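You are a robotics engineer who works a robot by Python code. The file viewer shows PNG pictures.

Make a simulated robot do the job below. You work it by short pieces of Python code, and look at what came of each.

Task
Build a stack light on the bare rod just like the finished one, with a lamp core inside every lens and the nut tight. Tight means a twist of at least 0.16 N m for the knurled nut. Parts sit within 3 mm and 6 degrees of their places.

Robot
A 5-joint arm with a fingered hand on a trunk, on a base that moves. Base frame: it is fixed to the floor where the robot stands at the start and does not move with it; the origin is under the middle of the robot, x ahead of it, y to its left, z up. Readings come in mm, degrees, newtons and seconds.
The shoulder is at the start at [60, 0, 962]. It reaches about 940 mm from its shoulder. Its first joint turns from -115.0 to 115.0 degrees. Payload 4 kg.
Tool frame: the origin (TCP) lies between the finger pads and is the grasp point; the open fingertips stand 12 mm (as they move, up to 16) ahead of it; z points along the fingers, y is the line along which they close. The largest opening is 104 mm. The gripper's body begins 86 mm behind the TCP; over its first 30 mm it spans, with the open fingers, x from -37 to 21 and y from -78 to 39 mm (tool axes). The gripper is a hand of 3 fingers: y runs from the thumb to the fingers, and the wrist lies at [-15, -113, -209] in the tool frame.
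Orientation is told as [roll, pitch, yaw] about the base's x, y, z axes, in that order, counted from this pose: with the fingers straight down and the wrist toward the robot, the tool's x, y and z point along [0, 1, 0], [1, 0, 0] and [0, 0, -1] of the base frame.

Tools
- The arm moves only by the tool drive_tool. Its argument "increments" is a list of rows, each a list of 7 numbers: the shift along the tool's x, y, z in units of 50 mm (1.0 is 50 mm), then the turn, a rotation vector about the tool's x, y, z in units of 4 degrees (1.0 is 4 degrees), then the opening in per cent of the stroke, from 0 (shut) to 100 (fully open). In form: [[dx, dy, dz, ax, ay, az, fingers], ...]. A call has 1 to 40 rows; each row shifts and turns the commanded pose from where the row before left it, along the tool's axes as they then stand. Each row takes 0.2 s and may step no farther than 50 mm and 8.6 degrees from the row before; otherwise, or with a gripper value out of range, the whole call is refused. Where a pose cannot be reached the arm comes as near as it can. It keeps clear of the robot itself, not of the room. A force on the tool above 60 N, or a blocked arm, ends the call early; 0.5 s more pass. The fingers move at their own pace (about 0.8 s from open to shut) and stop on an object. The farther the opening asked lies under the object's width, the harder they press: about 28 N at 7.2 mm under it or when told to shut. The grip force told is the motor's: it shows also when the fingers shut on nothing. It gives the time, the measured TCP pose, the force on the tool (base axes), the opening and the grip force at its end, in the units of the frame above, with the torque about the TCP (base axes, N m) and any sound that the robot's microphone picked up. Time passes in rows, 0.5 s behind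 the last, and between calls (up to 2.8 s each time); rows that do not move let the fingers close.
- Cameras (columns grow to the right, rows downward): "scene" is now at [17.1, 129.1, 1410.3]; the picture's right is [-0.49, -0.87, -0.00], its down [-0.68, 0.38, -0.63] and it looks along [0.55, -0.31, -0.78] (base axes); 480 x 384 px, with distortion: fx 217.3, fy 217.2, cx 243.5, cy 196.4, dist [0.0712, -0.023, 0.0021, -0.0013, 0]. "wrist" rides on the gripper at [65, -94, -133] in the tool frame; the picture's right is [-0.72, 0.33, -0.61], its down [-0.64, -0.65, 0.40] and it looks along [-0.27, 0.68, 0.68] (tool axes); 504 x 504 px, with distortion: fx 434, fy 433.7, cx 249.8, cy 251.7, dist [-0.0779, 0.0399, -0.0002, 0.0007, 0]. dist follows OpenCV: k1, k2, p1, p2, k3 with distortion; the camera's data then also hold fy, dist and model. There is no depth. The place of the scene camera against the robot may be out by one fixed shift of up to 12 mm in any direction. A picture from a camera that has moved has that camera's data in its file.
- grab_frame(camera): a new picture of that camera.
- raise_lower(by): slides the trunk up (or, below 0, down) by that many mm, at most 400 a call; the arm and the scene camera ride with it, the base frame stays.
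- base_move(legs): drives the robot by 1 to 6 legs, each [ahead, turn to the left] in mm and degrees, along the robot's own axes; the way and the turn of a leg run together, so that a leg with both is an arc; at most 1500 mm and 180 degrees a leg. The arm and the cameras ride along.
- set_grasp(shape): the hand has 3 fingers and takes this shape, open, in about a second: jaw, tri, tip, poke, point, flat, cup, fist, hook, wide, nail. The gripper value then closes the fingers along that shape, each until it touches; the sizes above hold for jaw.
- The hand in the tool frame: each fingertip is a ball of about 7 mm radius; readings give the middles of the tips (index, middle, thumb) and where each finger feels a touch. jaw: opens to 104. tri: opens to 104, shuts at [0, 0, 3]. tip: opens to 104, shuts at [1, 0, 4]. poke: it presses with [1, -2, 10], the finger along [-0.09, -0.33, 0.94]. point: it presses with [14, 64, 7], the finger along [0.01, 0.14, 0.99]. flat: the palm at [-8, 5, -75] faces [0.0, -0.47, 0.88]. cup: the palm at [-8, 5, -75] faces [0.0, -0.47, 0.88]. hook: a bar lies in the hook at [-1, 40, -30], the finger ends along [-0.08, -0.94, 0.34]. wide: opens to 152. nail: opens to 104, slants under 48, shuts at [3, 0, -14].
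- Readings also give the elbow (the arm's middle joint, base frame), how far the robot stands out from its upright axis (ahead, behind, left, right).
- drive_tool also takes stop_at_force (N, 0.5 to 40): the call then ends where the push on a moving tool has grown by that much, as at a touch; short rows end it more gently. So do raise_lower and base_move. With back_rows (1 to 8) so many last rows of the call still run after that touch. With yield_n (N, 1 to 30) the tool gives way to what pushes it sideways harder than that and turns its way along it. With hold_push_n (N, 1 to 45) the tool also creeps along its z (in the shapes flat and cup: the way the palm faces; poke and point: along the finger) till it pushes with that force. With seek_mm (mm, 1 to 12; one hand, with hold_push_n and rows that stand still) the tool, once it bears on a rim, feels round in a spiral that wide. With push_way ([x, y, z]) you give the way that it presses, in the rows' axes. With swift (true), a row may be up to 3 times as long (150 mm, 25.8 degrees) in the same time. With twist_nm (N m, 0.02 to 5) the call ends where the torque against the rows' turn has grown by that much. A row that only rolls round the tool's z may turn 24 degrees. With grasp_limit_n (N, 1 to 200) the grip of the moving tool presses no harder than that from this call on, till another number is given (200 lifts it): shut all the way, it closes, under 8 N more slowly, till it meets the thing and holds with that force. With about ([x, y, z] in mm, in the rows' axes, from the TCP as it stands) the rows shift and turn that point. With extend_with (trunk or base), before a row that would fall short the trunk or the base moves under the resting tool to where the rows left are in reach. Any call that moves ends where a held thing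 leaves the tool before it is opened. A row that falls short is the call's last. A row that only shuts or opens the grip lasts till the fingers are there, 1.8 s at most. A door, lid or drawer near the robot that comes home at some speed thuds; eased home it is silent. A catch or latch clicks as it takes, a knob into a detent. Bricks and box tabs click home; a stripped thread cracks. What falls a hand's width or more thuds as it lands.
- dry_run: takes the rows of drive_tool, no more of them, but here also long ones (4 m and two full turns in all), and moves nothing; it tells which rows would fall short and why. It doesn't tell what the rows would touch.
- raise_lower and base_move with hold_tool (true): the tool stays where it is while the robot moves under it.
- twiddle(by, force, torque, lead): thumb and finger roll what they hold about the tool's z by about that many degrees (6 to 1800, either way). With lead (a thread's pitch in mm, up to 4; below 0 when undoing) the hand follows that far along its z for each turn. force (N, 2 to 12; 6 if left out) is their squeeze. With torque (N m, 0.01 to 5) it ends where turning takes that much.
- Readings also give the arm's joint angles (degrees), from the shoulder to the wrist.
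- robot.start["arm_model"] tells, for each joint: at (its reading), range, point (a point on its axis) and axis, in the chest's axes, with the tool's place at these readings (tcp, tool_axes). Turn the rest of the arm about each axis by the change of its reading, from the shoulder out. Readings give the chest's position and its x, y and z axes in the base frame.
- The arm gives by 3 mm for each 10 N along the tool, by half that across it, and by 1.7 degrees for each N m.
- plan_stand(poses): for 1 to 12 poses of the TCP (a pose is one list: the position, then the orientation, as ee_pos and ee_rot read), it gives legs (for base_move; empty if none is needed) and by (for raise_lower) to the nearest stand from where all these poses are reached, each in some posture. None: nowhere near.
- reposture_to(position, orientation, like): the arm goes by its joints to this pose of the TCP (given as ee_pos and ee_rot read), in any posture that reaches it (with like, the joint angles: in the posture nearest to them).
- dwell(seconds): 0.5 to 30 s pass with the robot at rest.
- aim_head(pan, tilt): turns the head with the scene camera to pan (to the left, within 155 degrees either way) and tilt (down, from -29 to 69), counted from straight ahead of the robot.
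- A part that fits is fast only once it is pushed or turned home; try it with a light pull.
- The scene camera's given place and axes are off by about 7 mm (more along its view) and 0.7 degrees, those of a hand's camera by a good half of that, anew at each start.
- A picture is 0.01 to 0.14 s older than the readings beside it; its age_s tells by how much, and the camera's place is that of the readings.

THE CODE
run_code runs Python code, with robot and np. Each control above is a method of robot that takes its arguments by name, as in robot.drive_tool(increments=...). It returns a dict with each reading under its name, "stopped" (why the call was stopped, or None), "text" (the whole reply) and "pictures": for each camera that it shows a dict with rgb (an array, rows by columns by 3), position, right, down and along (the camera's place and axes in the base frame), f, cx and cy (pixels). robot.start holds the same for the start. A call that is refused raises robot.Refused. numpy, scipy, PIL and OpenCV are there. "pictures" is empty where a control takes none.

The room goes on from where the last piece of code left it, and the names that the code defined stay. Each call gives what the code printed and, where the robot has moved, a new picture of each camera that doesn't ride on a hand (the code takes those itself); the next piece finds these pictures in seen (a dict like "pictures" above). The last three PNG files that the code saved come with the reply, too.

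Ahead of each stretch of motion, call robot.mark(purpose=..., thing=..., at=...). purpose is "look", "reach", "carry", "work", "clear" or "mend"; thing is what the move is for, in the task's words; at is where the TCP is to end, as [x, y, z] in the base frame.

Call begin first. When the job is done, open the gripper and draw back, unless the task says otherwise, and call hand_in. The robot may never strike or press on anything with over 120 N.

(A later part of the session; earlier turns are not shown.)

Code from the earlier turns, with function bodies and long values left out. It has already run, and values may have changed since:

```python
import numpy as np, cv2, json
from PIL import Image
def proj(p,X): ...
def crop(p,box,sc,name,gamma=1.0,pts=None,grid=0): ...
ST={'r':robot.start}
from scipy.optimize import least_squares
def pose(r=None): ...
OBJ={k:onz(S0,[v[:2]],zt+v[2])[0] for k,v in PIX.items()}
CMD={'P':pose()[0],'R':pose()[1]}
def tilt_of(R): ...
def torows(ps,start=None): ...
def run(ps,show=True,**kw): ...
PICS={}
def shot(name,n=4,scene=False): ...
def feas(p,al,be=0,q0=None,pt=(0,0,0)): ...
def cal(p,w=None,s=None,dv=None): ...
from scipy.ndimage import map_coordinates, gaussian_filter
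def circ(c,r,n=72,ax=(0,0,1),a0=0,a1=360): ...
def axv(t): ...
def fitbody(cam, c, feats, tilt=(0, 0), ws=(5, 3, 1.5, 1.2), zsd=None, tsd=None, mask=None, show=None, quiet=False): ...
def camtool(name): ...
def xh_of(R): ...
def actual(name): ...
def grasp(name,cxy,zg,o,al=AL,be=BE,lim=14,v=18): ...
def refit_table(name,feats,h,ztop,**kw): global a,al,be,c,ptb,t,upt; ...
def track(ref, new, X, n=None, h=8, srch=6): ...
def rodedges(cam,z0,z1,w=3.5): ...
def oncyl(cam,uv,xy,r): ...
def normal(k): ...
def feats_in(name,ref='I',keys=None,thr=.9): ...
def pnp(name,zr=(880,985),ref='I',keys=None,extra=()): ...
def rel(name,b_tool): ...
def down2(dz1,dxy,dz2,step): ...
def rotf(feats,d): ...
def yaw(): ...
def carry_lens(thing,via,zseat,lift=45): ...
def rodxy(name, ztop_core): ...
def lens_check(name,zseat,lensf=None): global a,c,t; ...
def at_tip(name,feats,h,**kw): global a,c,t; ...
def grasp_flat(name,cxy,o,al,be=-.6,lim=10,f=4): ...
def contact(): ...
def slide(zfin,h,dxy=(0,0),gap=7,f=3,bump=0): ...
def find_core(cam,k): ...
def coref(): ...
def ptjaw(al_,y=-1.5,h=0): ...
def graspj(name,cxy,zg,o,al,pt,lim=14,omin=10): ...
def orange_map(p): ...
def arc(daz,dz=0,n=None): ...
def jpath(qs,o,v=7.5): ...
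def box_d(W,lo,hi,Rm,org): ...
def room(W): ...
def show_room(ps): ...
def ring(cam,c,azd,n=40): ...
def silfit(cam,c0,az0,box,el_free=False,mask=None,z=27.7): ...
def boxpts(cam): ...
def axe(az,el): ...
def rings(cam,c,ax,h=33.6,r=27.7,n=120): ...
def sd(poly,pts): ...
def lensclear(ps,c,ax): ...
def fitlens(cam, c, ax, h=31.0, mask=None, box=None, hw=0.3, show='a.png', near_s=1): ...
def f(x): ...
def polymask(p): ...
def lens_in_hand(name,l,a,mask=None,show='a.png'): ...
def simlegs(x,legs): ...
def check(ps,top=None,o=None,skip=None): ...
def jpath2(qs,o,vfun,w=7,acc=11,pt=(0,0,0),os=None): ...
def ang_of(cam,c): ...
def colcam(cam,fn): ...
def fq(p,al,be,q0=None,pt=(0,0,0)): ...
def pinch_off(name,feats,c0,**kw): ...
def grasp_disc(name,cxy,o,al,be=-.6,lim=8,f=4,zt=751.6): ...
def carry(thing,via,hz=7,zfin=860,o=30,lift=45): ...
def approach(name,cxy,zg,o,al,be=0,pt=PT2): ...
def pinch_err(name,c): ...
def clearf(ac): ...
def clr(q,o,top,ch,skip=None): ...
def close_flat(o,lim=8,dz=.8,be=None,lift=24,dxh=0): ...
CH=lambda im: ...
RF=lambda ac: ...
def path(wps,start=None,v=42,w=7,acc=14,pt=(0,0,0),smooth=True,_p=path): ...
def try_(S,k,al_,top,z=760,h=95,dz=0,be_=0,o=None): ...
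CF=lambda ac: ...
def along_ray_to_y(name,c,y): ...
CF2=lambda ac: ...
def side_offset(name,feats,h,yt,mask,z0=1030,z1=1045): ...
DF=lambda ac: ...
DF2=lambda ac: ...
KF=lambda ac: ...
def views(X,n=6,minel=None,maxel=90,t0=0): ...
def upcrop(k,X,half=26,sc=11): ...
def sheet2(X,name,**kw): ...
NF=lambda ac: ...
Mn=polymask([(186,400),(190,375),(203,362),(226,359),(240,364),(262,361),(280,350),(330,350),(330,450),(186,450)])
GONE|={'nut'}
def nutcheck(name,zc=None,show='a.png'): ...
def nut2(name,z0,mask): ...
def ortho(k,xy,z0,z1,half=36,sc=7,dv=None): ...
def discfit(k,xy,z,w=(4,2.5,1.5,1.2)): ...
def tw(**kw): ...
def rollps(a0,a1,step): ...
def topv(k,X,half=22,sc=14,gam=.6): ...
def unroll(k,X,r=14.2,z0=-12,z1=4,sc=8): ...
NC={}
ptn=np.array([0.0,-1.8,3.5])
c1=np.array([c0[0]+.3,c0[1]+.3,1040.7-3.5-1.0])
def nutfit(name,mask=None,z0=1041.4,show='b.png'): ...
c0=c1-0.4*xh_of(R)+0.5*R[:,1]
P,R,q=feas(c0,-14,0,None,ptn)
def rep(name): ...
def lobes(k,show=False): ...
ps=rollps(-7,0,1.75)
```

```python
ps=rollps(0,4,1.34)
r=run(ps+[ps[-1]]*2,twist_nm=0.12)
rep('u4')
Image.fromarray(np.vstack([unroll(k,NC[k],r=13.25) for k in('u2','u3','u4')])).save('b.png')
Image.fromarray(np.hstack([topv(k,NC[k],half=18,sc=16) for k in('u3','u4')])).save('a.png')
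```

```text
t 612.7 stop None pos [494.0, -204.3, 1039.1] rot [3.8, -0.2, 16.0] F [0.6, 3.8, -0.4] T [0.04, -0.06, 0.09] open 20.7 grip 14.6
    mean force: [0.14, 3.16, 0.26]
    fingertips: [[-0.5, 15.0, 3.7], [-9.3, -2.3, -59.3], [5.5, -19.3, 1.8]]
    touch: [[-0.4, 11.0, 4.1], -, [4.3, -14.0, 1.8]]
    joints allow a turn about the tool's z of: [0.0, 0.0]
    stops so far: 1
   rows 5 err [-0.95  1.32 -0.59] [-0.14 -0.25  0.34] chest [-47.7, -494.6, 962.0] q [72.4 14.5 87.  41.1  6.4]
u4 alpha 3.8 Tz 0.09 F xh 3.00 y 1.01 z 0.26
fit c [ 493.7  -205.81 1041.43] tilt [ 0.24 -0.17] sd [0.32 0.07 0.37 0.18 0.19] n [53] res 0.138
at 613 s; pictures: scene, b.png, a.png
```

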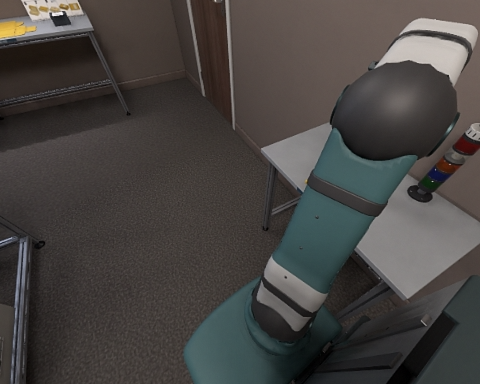

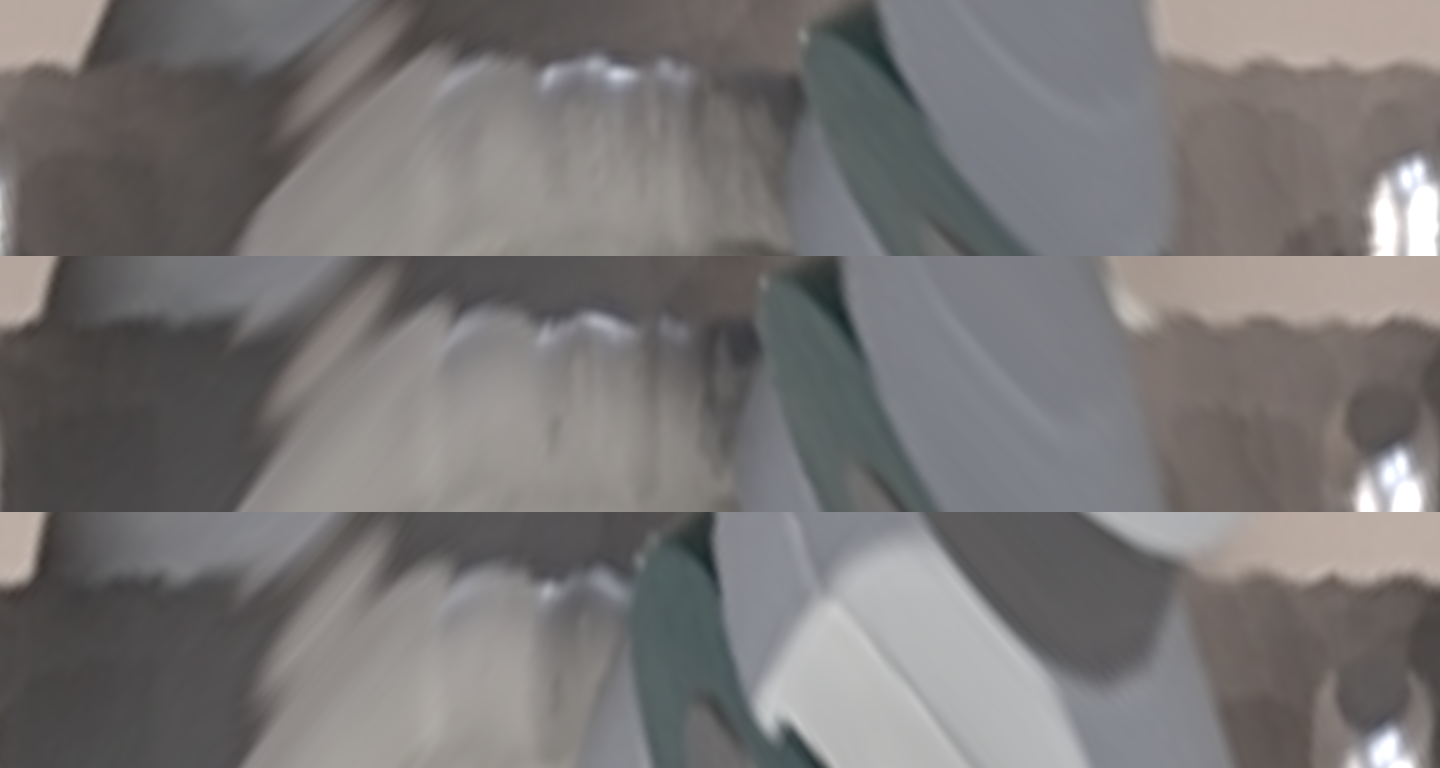

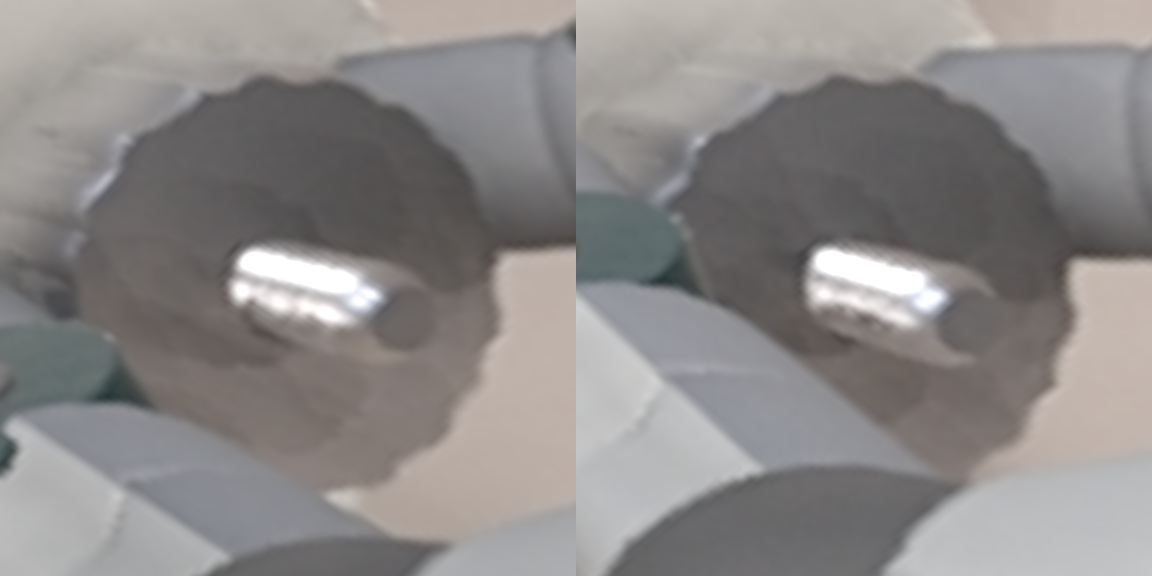

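```python
c0=c0+np.array([0.1,0,-0.2])
ps=[(CMD['P'],CMD['R'],36)]+[(P,R,36) for P,R,o in rollps(4,-15,4.8)]
r=run(ps+[(ps[-1][0],ps[-1][1],0)]*3,grasp_limit_n=21)
rep('v1')
Image.fromarray(upcrop('v1',NC['v1']-[0,0,5],half=30,sc=12)).save('a.png')
```

```text
t 616.6 stop None pos [495.9, -205.7, 1037.6] rot [-15.1, 0.0, 41.8] F [1.8, -1.3, 0.1] T [0.01, -0.02, 0.0] open 19.9 grip 21.1
    mean force: [1.91, -1.24, 0.13]
    fingertips: [[-0.5, 15.0, 3.7], [-8.2, -3.7, -56.3], [-0.6, -19.1, 2.3]]
    touch: [[0.9, 12.1, 4.2], -, [1.6, -15.8, 2.0]]
    joints allow a turn about the tool's z of: [0.0, 0.0]
    stops so far: 1
   rows 8 err [ 1.91 -1.7  -1.78] [-0.07 -0.07 -0.12] chest [-47.5, -495.1, 962.0] q [ 70.6  13.9  88.2  38.2 -24.1]
v1 alpha -15.1 Tz 0.0 F xh -2.20 y 0.60 z 0.13
fit c [ 494.77 -205.24 1039.6 ] tilt [0.02 0.03] sd [0.43 0.06 0.34 0.16 0.18] n [50] res 0.167
at 617 s; pictures: scene, a.png
```

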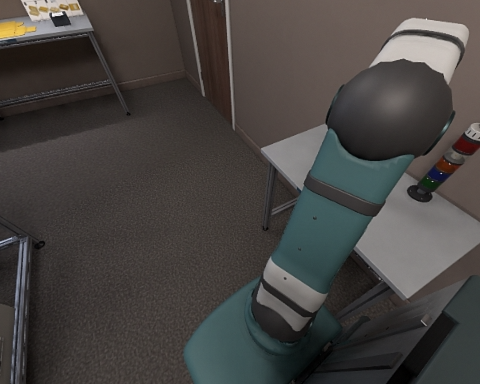

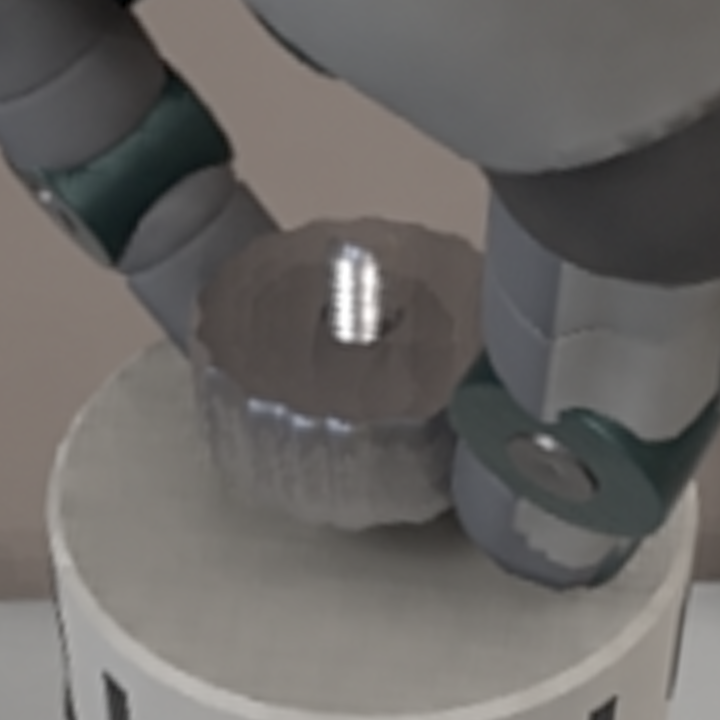

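```python
ps=rollps(-15,0,1.9)
r=run(ps+[ps[-1]],twist_nm=0.25)
rep('v2')
Image.fromarray(np.vstack([unroll(k,NC[k],r=13.25) for k in('u3','v1','v2')])).save('b.png')
Image.fromarray(np.hstack([topv(k,NC[k],half=18,sc=16) for k in('u3','v2')])).save('a.png')
```

```text
t 618.6 stop None pos [493.5, -204.0, 1037.9] rot [-0.2, 0.0, 21.5] F [1.6, 1.4, 0.6] T [0.0, -0.04, 0.13] open 18.8 grip 21.1
    fingertips: [[-0.5, 15.0, 3.7], [-8.0, -2.2, -58.3], [-2.1, -20.2, 1.6]]
    touch: [[0.3, 13.5, 3.9], -, [-3.1, -14.8, 1.3]]
    joints allow a turn about the tool's z of: [0.0, 0.0]
    stops so far: 1
   rows 9 err [-1.43  1.22 -1.6 ] [-0.19 -0.07  0.1 ] chest [-47.5, -494.9, 962.0] q [72.  15.  86.2 41.8 -0.2]
v2 alpha -0.2 Tz 0.13 F xh 0.72 y 2.00 z 0.60
fit c [ 493.22 -205.39 1040.9 ] tilt [-0.01 -0.22] sd [0.34 0.06 0.37 0.18 0.18] n [57] res 0.173
at 619 s; pictures: scene, b.png, a.png
```

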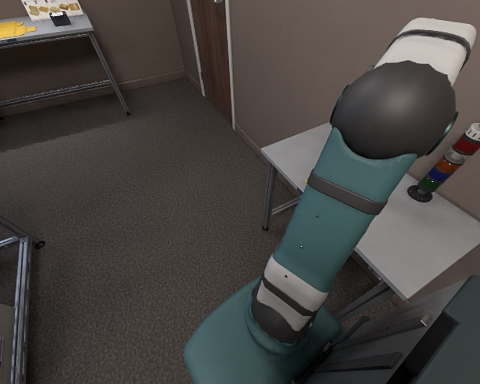

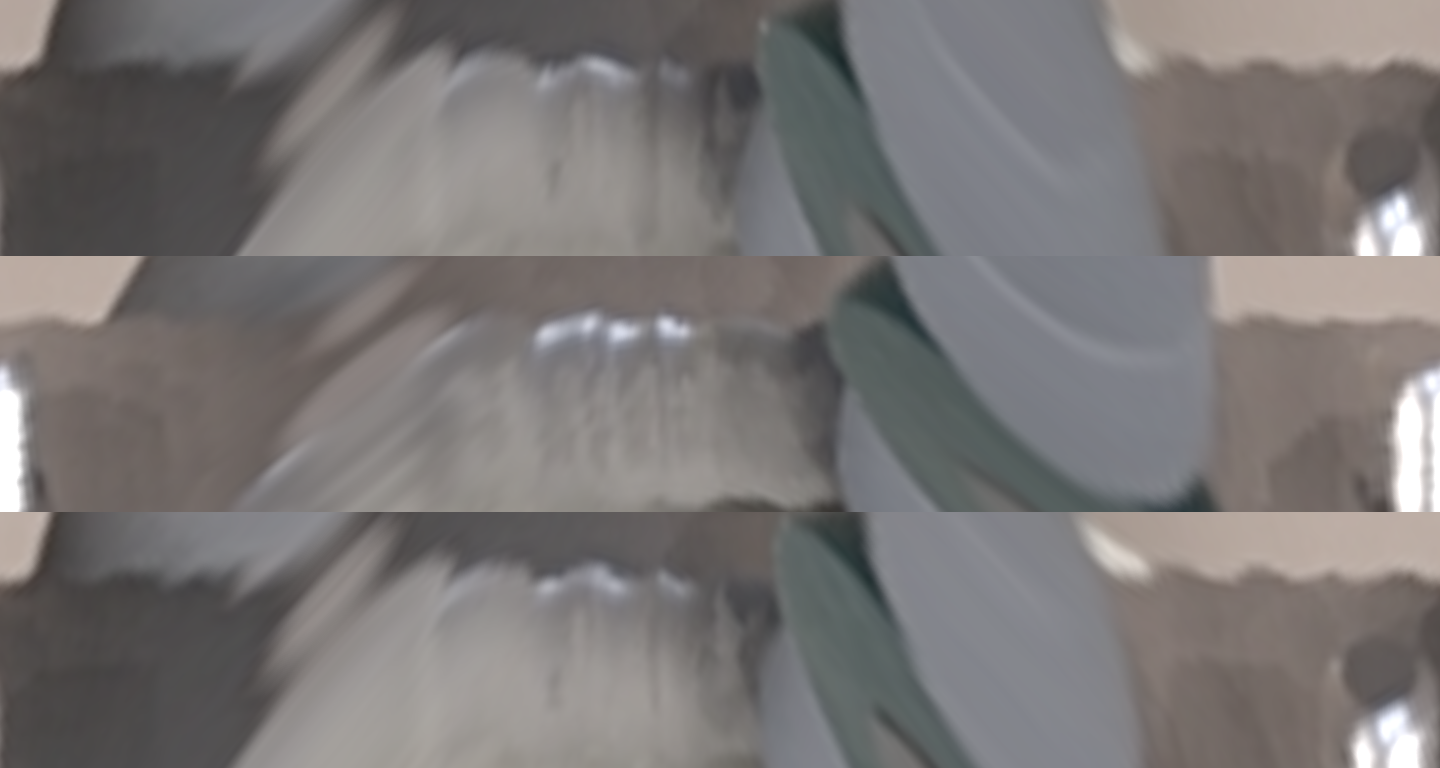

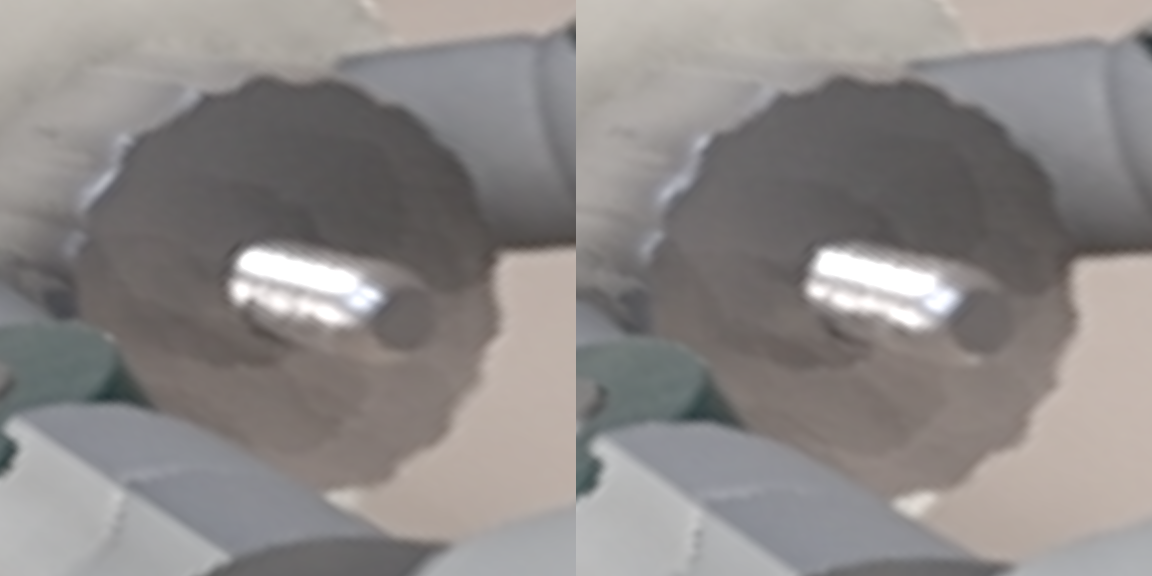

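```python
ps=rollps(0,5,1.7)
r=run(ps+[ps[-1]],twist_nm=0.14)
rep('v3')
Image.fromarray(np.vstack([unroll(k,NC[k],r=13.25) for k in('u3','v2','v3')])).save('b.png')
Image.fromarray(np.hstack([topv(k,NC[k],half=18,sc=16) for k in('v2','v3')])).save('a.png')
```

```text
t 620.1 stop None pos [493.1, -204.6, 1038.8] rot [4.8, -0.3, 14.6] F [0.8, 0.7, 1.1] T [0.0, -0.04, 0.23] open 18.9 grip 21.1
    fingertips: [[0.2, 15.6, 4.2], [-8.0, -2.2, -58.3], [-2.0, -19.8, 2.2]]
    touch: [[-0.1, 12.4, 3.4], -, [-1.1, -15.1, 2.9]]
    joints allow a turn about the tool's z of: [0.0, 0.0]
    stops so far: 1
   rows 4 err [-1.97  1.13 -0.69] [-0.12 -0.34  0.36] chest [-47.7, -494.9, 962.0] q [72.5 14.3 87.4 40.8  7.9]
v3 alpha 4.8 Tz 0.23 F xh 0.48 y 0.96 z 1.10
fit c [ 491.86 -205.93 1042.12] tilt [ 0.06 -0.1 ] sd [0.33 0.06 0.4  0.18 0.19] n [60] res 0.185
at 620 s; pictures: scene, b.png, a.png
```

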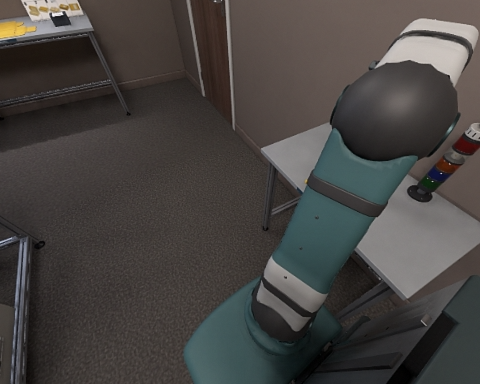

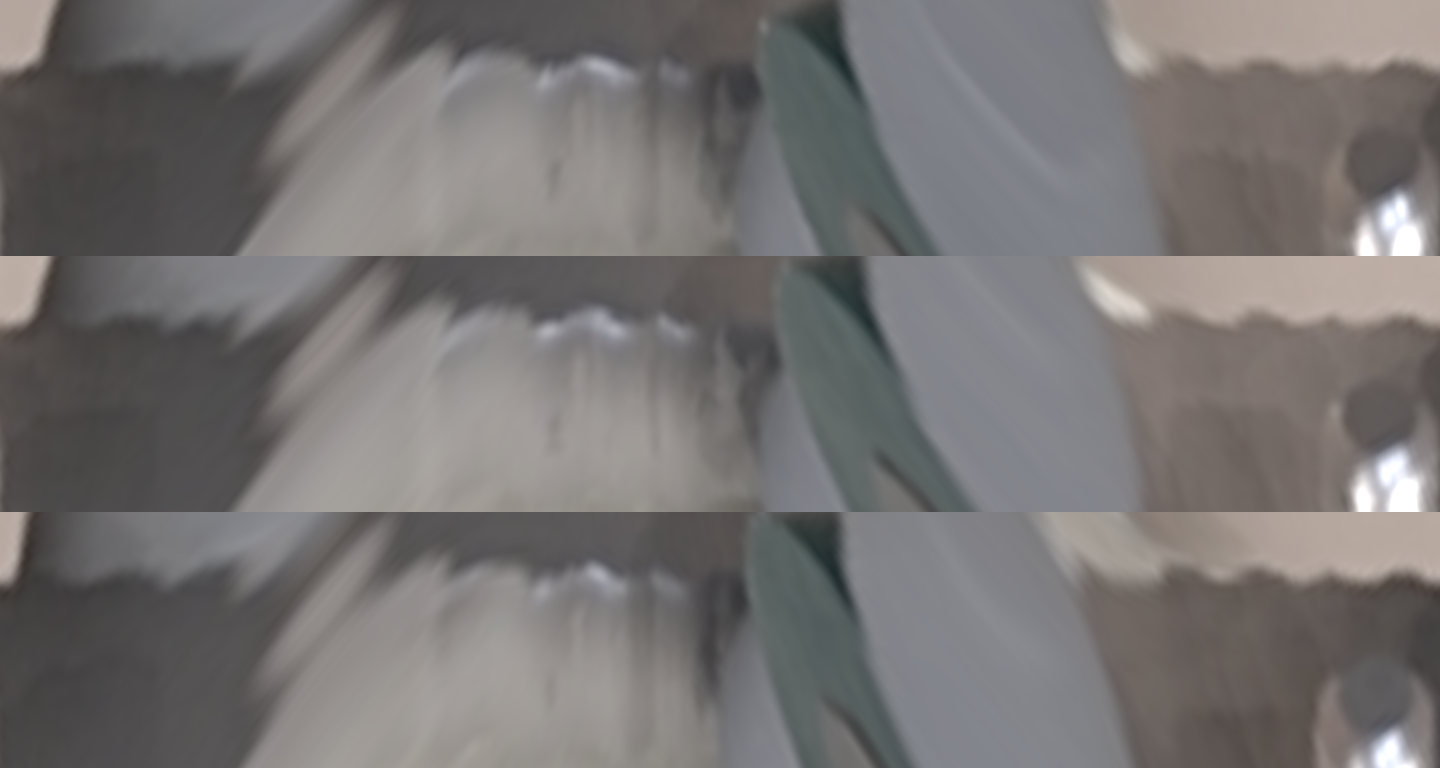

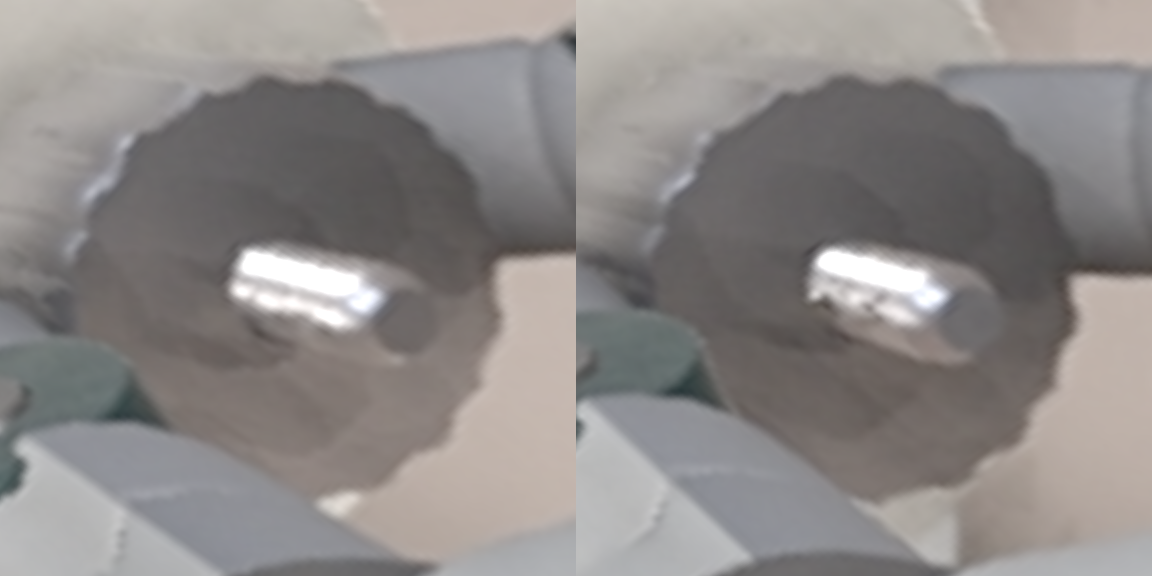

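```python
print(OBJ['yel'],GONE)
yel=np.array(OBJ['yel'][:2],float)
s0=CMD['P'].copy()
ps1=[(CMD['P'],CMD['R'],42)]
sv=dict(CMD); CMD['o']=42
ps2=path([(s0[0]-1,s0[1]+2,s0[2]+28,3,0,42),(s0[0]-30,s0[1]+32,s0[2]+46,0,0,42),(yel[0]+28,yel[1]-22,1030,0,0,38),(yel[0]+2,yel[1]-2,900,0,0,36),(yel[0],yel[1],782,0,0,34)],acc=12)
CMD.update(sv)
for P,R,o in ps2: print(P.round(0),o)
check(ps2,o=42)
print(robot.dry_run(increments=torows(ps1+ps2))['text'])
```

```text
[ 370.77 -103.33  749.  ] {'c3', 'c5', 'clear', 'd3', 'orange', 'd1', 'd2', 'nut', 'c4', 'd5', 'd4', 'c1', 'red', 'c2', 'green', 'blue', 'cap'}
[ 495. -205. 1051.] 42.0
[ 492. -201. 1073.] 42.0
[ 469. -177. 1085.] 42.0
[ 438. -153. 1075.] 40.977337360292424
[ 411. -134. 1049.] 38.99856347881928
[ 393. -121. 1015.] 37.60515673335995
[ 382. -113.  976.] 36.967288258310596
[ 376. -108.  935.] 36.47960496041316
[ 373. -105.  894.] 35.90043777392237
[ 372. -104.  852.] 35.21522041019753
[ 371. -104.  817.] 34.615548804039996
[ 371. -103.  794.] 34.20711634652635
[ 371. -103.  782.] 33.99999999999999
clear rod [15, 23, 39, 57, 71, 81, 87, 86, 89, 91, 92, 92, 92] model 188.0 wall 218.0 {'yel': 16}
every row is in reach
fingertips at the last pose, as now bent (base frame): [[383.0, -93.0, 778.0], [374.0, -111.0, 841.0], [356.0, -117.0, 780.0]]
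at 620 s; pictures: scene
```

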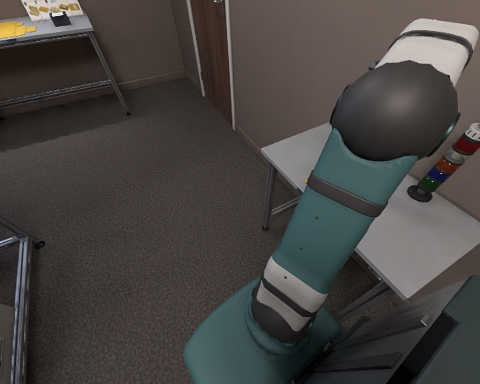

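```python
robot.mark(purpose='clear',thing='knurled nut',at=[492.,-201.,1073.])
r=run(ps1,show=False,grasp_limit_n=5); print(r['stopped'],r['opening'],r['force'],r['fingertips'])
assert r['opening']>36 and not r['stopped']
robot.mark(purpose='reach',thing='yellow cap',at=[370.8,-103.3,753.5])
r=run(ps2)
shot('y0',6,scene=True)
Image.fromarray(PICS['y0']['rgb'].astype(np.uint8)).resize((1008,1008),Image.LANCZOS).save('a.png')
Image.fromarray(upcrop('y0',np.r_[yel,747],half=18,sc=24)).save('b.png')
```

```text
None 43.5 [0.1, 0.2, 0.1] [[0.7, 29.8, 4.2], [-8.7, -4.3, -48.5], [0.3, -30.4, 2.2]]
t 625.0 stop None pos [370.7, -103.2, 780.8] rot [0.0, -0.1, 36.5] F [-0.8, 0.2, 0.2] T [0.02, 0.05, -0.01] open 35.6 grip 0.0
    fingertips: [[-0.2, 24.9, 4.4], [-8.7, -3.5, -46.6], [0.0, -24.6, 3.0]]
    joints allow a turn about the tool's z of: [0.0, 0.0]
    stops so far: 1
   rows 13 err [-0.07  0.13 -1.2 ] [ 0.06 -0.08 -0.04] chest [-47.7, -494.9, 962.0] q [ 57.   25.6 117.5  -0.1   0. ]
at 625 s; pictures: scene, a.png, b.png
```

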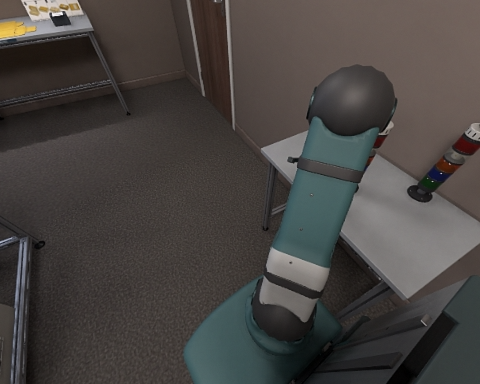

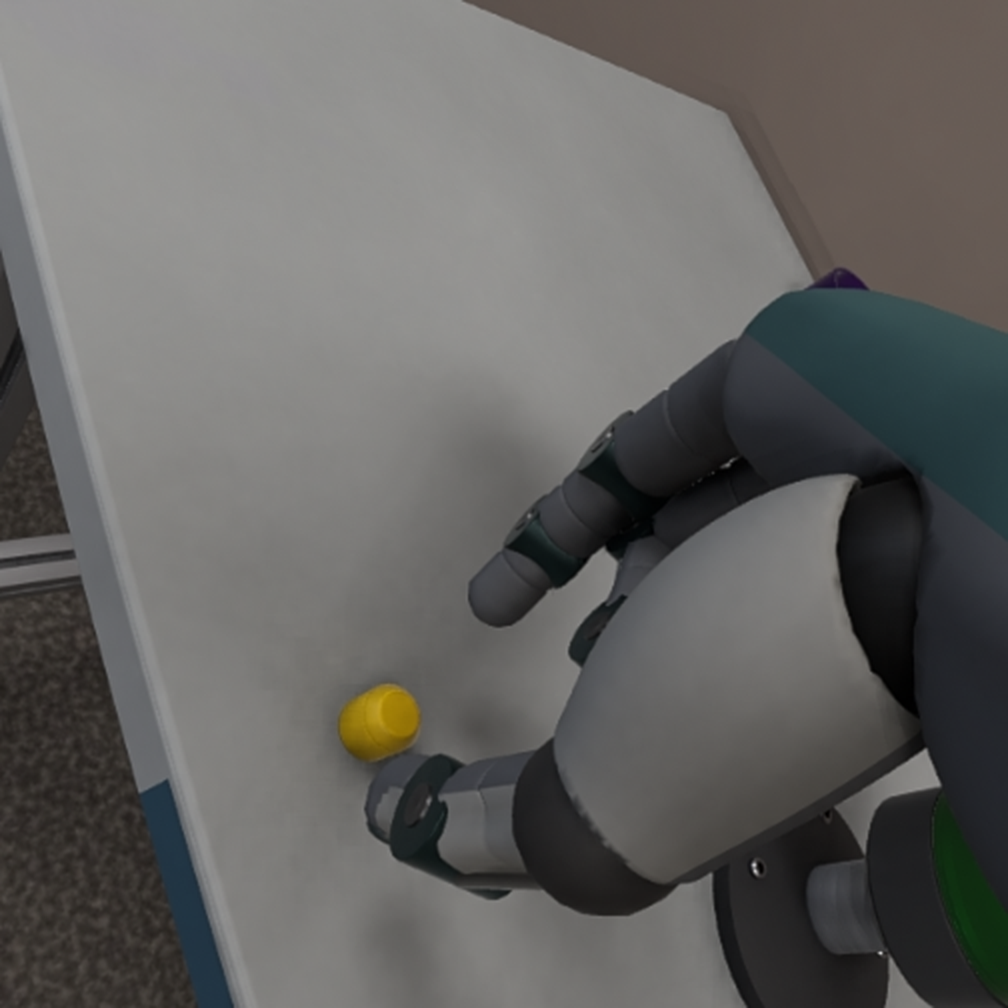

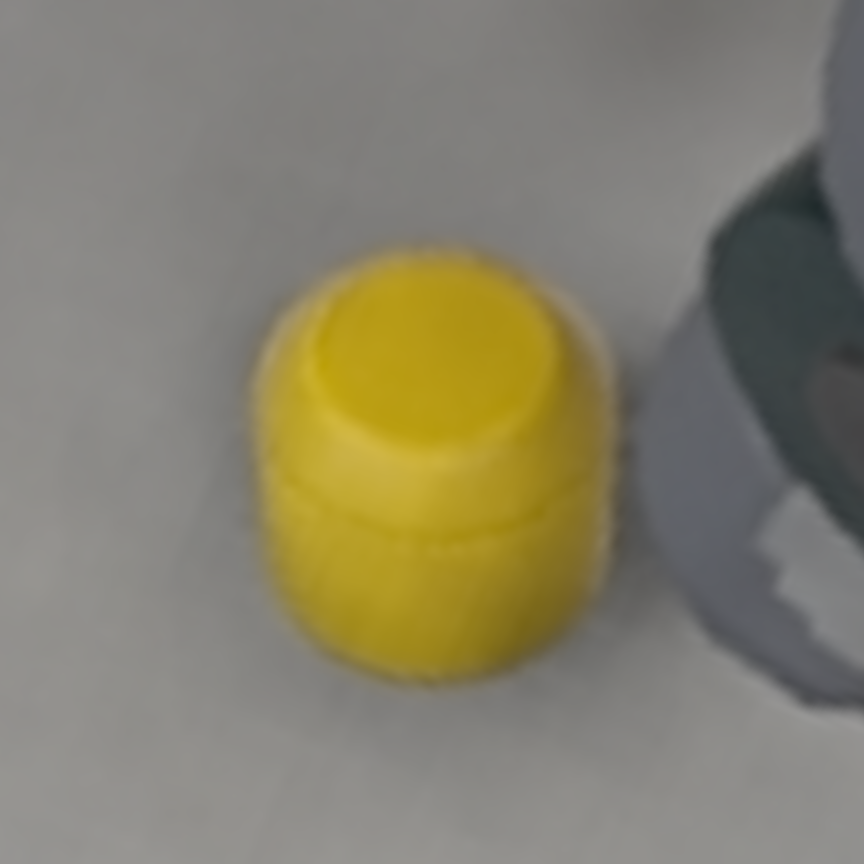

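```python
def ymask(rgb):
    a=rgb.astype(np.float32); return (a[...,0]+a[...,1])/2-a[...,2]
def ycontour(name,X,rad=60):
    from skimage import measure
    p=PICS[name]; cam=cal(p); u=proj(cam,np.array([X]))[0]; m=ymask(p['rgb']); return m,u
m=ymask(PICS['y0']['rgb']); cam=cal(PICS['y0']); u=proj(cam,np.array([np.r_[yel,747]]))[0].astype(int); print(u)
print(m[u[1],u[0]-26:u[0]+27].round().astype(int)); print(m[u[1]-26:u[1]+27,u[0]].round().astype(int))
```

```text
[192 359]
[  3   6  17  42  73  96 107 112 115 119 123 125 126 127 128 129 131 133 135 135 134 133 134 138 142 143 140 139 137 137 136 135 133 131 130 128 127 125 124 124 123 117 101  69  34  12   4   2   3
   3   3   3   3]
[  3   3   3   3   3   2   3   8  24  52  83 106 123 136 145 149 148 146 144 142 141 140 141 141 141 141 140 140 138 135 129 124 119 116 115 113 110 106 100  95  89  84  78  70  55  36  17   6   1
  -1  -4  -5  -7]
at 625 s; pictures: none, as the robot has not moved
```

```python
from scipy.spatial import ConvexHull
def youtline(name,X,R0=30,mask=None):
    p=PICS[name]; cam=cal(p); m=ymask(p['rgb']); u=proj(cam,np.array([X]))[0]
    yy,xx=np.mgrid[:504,:504]; w=(m>50)&((xx-u[0])**2+(yy-u[1])**2<40**2); u=np.array([xx[w].mean(),yy[w].mean()])
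    out=[]; s=np.arange(6,R0+8,.1)
    for a in np.radians(np.arange(0,360,4)):
        d=np.array([np.cos(a),np.sin(a)]); Pp=u+s[:,None]*d; v=map_coordinates(m,[Pp[:,1],Pp[:,0]],order=3); g=v[:-10]-v[10:]; j=g.argmax(); out.append(Pp[j+5])
    return np.array(out)
YP=dict(r=7.5,h1=9.5,r2=5.2,H=14.)
def ysil(cam,c,pr,ax=np.array([0,0,1.])):
    pts=np.vstack([circ(c+ax*h,r,72,ax) for r,h in((pr[0],0),(pr[0],pr[1]),(pr[2],pr[3]))]); U=proj(cam,pts); return ConvexHull(U).equations
def ydist(eq,E): return (E@eq[:,:2].T+eq[:,2]).max(1)
E=youtline('y0',np.r_[yel,747]); cam=cal(PICS['y0'])
zt=740+(camtool('y0')[0]-actual('y0'))[2]; print(zt,camtool('y0')[0],PICS['y0']['pose'][0],CMD['P'])
f=lambda x:np.r_[ydist(ysil(cam,np.r_[x[:2],zt],x[2:]),E),(x[2:]-[7.5,9.5,5.2,14])*.5]
s=least_squares(f,np.r_[yel,7.5,9.5,5.2,14],loss='soft_l1',f_scale=.3); print(s.x,np.abs(s.fun).mean()); YPR=s.x[2:]; cy=s.x[:2]
c,t=fitbody(cam,np.r_[cy,zt+YPR[3]],[('c',0,5.2,60,260,0)],ws=(2,1.5),tsd=.1,zsd=.1,show='b.png')
a=crop(cam,(160,327,224,391),14,None,.7,grid=20,pts=np.vstack([proj(cam,circ(np.r_[cy,zt+h],r,50)) for r,h in((YPR[0],0),(YPR[0],YPR[1]),(YPR[2],YPR[3]))])); Image.fromarray(a).save('a.png')
pinch_err('y0',np.r_[cy,749])
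```

```text
739.8069266989471 [ 369.76 -103.21  780.41] [ 370.7 -103.2  780.8] [ 370.77 -103.33  782.  ]
[ 370.37 -103.45    7.26    9.46    5.19   13.21] 0.2397672077266903
fit c [ 371.03 -103.69  753.  ] tilt [0.   0.02] sd [0.09 0.06 0.1  0.1  0.1 ] n [25] res 0.085
centre off the pinch line -0.36 y 0.3
at 625 s; pictures: b.png, a.png
```

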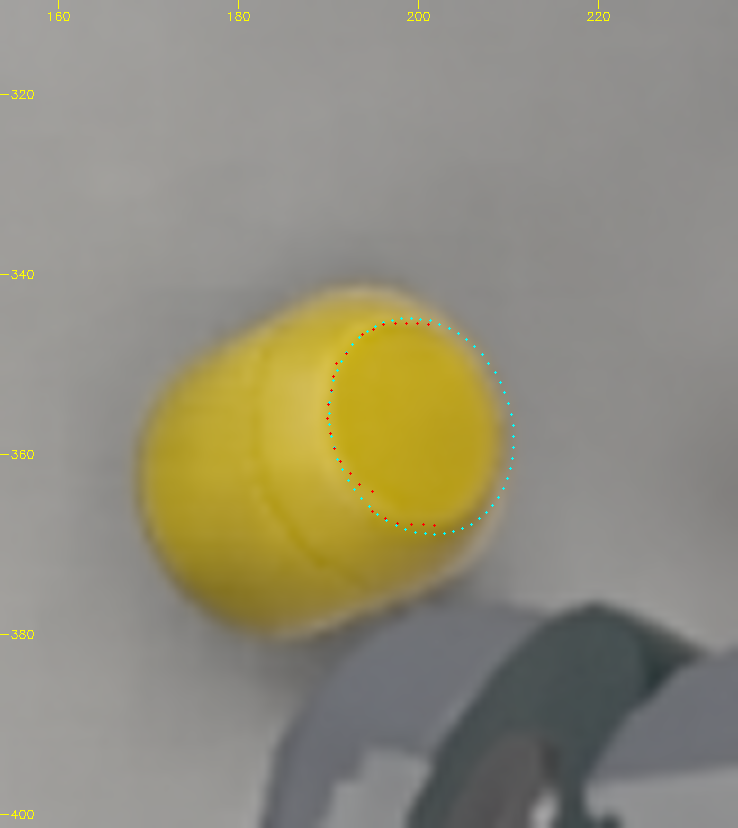

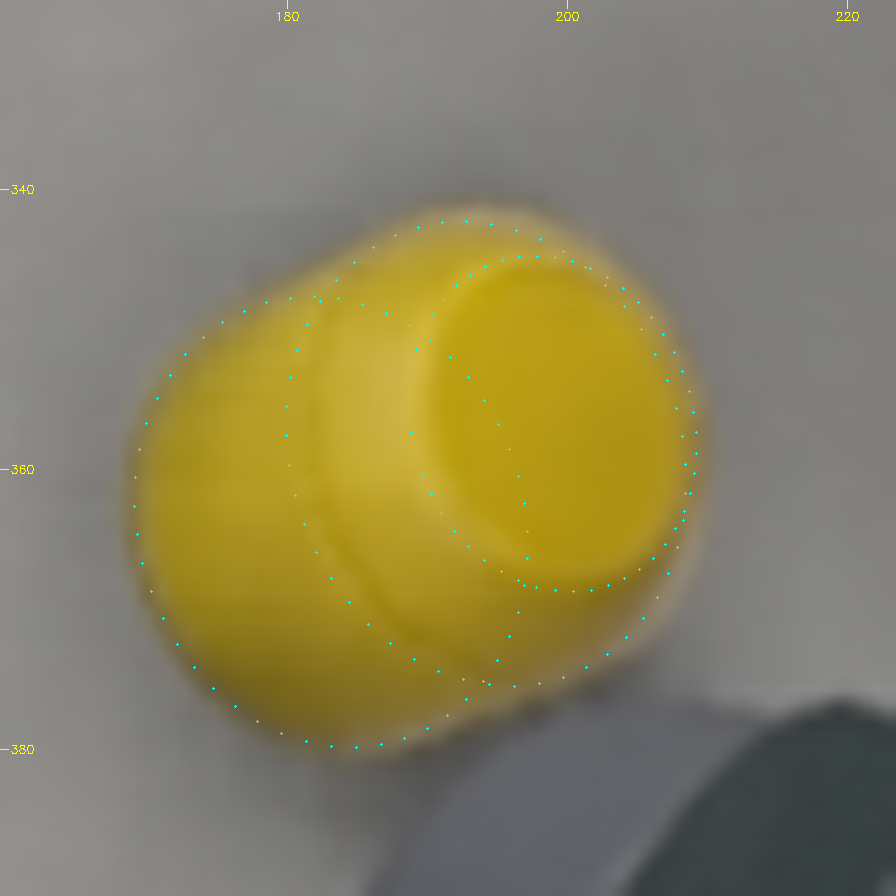

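```python
R=CMD['R']; tg=CMD['P'].copy(); tg+= -0.35*xh_of(R)+0.7*R[:,1]; tg[2]=753.7
r=run(path([(*tg,0,0,26,14)],acc=9))
shot('y1',6); E=youtline('y1',np.r_[yel,747])
Image.fromarray(upcrop('y1',np.r_[yel,747],half=24,sc=18)).save('b.png')
print(camtool('y1')[0],actual('y1'))
```

```text
t 626.0 stop None pos [370.6, -104.1, 754.9] rot [0.0, -0.1, 36.5] F [-0.5, 0.5, -0.9] T [-0.01, 0.02, 0.01] open 28.3 grip 0.1
    fingertips: [[-0.3, 18.8, 3.9], [-9.0, -4.2, -47.6], [-0.5, -19.4, 2.2]]
    joints allow a turn about the tool's z of: [0.0, 0.0]
    stops so far: 1
   rows 3 err [-0.94 -0.9   1.2 ] [ 0.06 -0.08 -0.  ] chest [-47.8, -495.0, 962.0] q [ 57.   29.2 117.7  -4.    0. ]
[ 370.   -103.25  753.55] [ 370.3  -103.67  754.23]
at 626 s; pictures: scene, b.png
```

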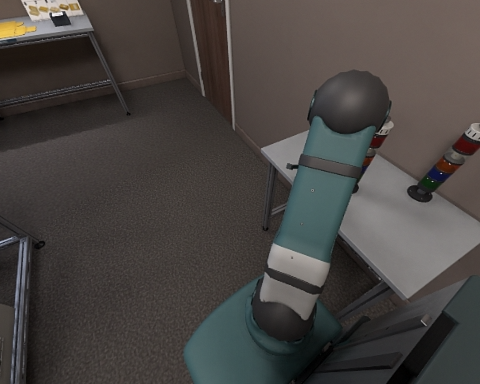

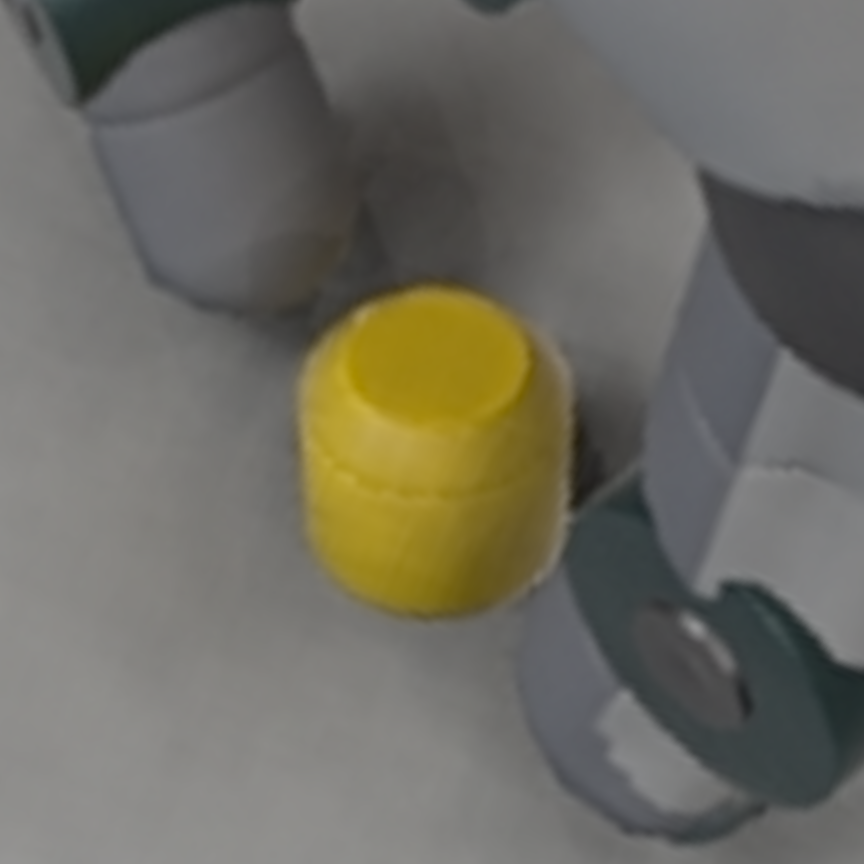

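```python
YPR=np.array([7.26,10.5,4.8,13.4])
def yfit(name,c,zsd=2.,free=False,mask=None,show='a.png',E=None):
    cam=cal(PICS[name]); E=youtline(name,np.r_[c[:2],c[2]+7]) if E is None else E
    f=lambda x:np.r_[ydist(ysil(cam,x[:3],YPR,axv(x[3:5])),E),(x[2]-c[2])/zsd*.5,x[3:5]*(.2 if free else 20)]
    s=least_squares(f,np.r_[c,0,0],loss='cauchy',f_scale=.3); x=s.x; P,R=camtool(name)
    print('base',x.round(2),'in tool',(R.T@(x[:3]-P)).round(2),'res',np.median(np.abs(s.fun)).round(2))
    lo=E.min(0).astype(int)-12; hi=E.max(0).astype(int)+12; sc=int(900//max(hi-lo)); ax=axv(x[3:5])
    a=crop(cam,(*lo,*hi),sc,None,.7,grid=20,pts=np.vstack([proj(cam,circ(x[:3]+ax*h,r,50,ax)) for r,h in((YPR[0],0),(YPR[0],YPR[1]),(YPR[2],YPR[3]))]))
    for u,v in E: cv2.circle(a,(int(round((u-lo[0]+.5)*sc-.5)),int(round((v-lo[1]+.5)*sc-.5))),2,(255,0,0),-1)
    Image.fromarray(a).save(show); return x
x0=yfit('y0',np.r_[yel,739.8],zsd=.05,show='b.png')
x1=yfit('y1',np.r_[yel,739.5],zsd=.05)
x1=yfit('y1',np.r_[yel,739.5],zsd=3)
# two views of the same still cap give the depth
o0=cal(PICS['y0'])['position']; o1=cal(PICS['y1'])['position']; print(o0,o1)
```

```text
base [ 371.21 -103.45  738.37   -0.      0.  ] in tool [-1.07  0.97 42.04] res 0.1
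base [ 370.91 -103.51  739.51    0.      0.  ] in tool [-0.76  0.55 14.05] res 0.17
base [ 369.56 -103.61  741.37    0.     -0.  ] in tool [-0.03 -0.59 12.19] res 0.14
[ 259.8  -106.85  909.5 ] [ 260.   -107.04  882.6 ]
at 626 s; pictures: b.png, a.png
```

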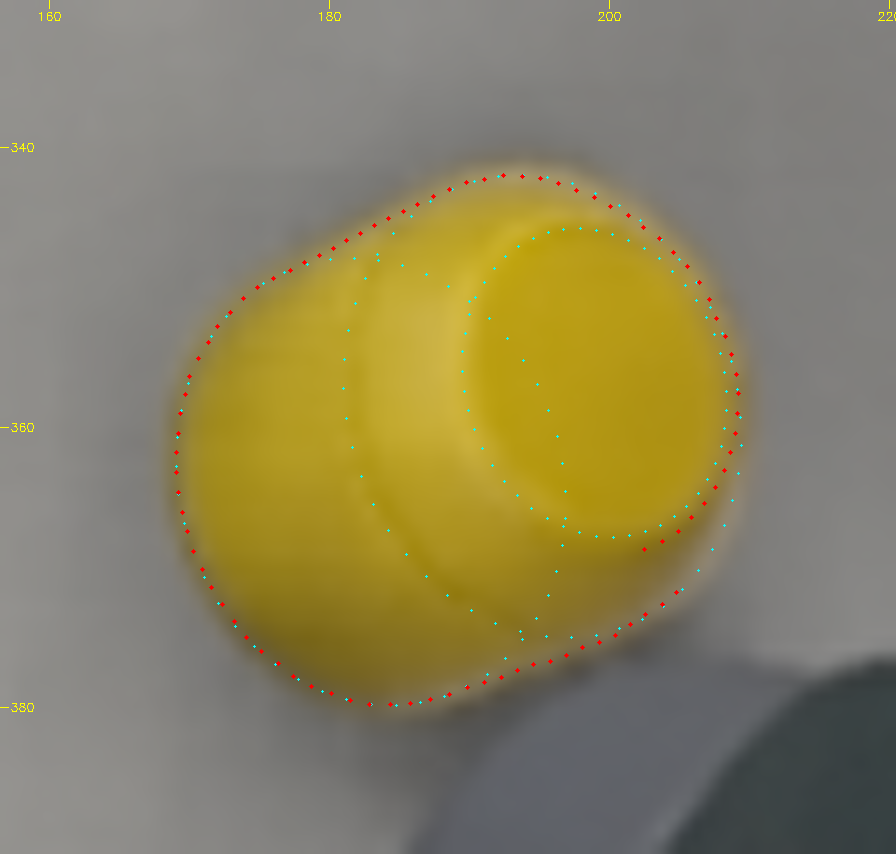

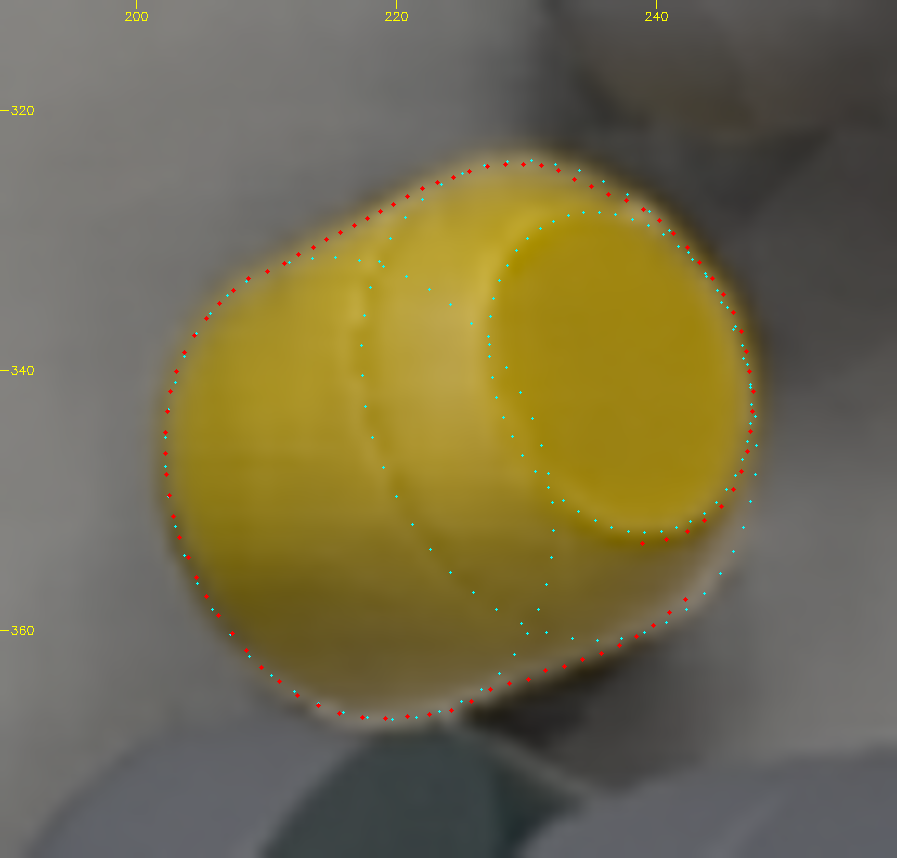

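```python
R=CMD['R']; tg=CMD['P']+(-0.45*xh_of(R)+0.6*R[:,1])+[0,0,-1.5]
P,R,q=feas(tg,0,0)
r=run([(P,R,22),(P,R,0),(P,R,0)],grasp_limit_n=5)
shot('y2',6)
Image.fromarray(upcrop('y2',np.r_[yel,747],half=24,sc=18)).save('b.png')
```

```text
t 627.9 stop None pos [371.2, -104.8, 752.2] rot [0.1, -0.1, 36.5] F [-0.5, -0.3, 0.3] T [-0.03, 0.0, 0.01] open 11.4 grip 5.4
    mean force: [-0.39, -0.28, 0.67]
    fingertips: [[1.1, 11.3, 4.4], [-8.4, -3.1, -52.9], [-0.1, -14.8, 3.0]]
    touch: [[1.0, 5.9, 3.4], -, [0.0, -9.3, 2.2]]
    joints allow a turn about the tool's z of: [0.0, 0.0]
    stops so far: 1
   rows 3 err [-1.09 -1.6   0.  ] [ 0.14 -0.02  0.05] chest [-47.8, -495.0, 962.0] q [ 57.1  29.5 117.6  -4.1  -0.1]
at 628 s; pictures: scene, b.png
```

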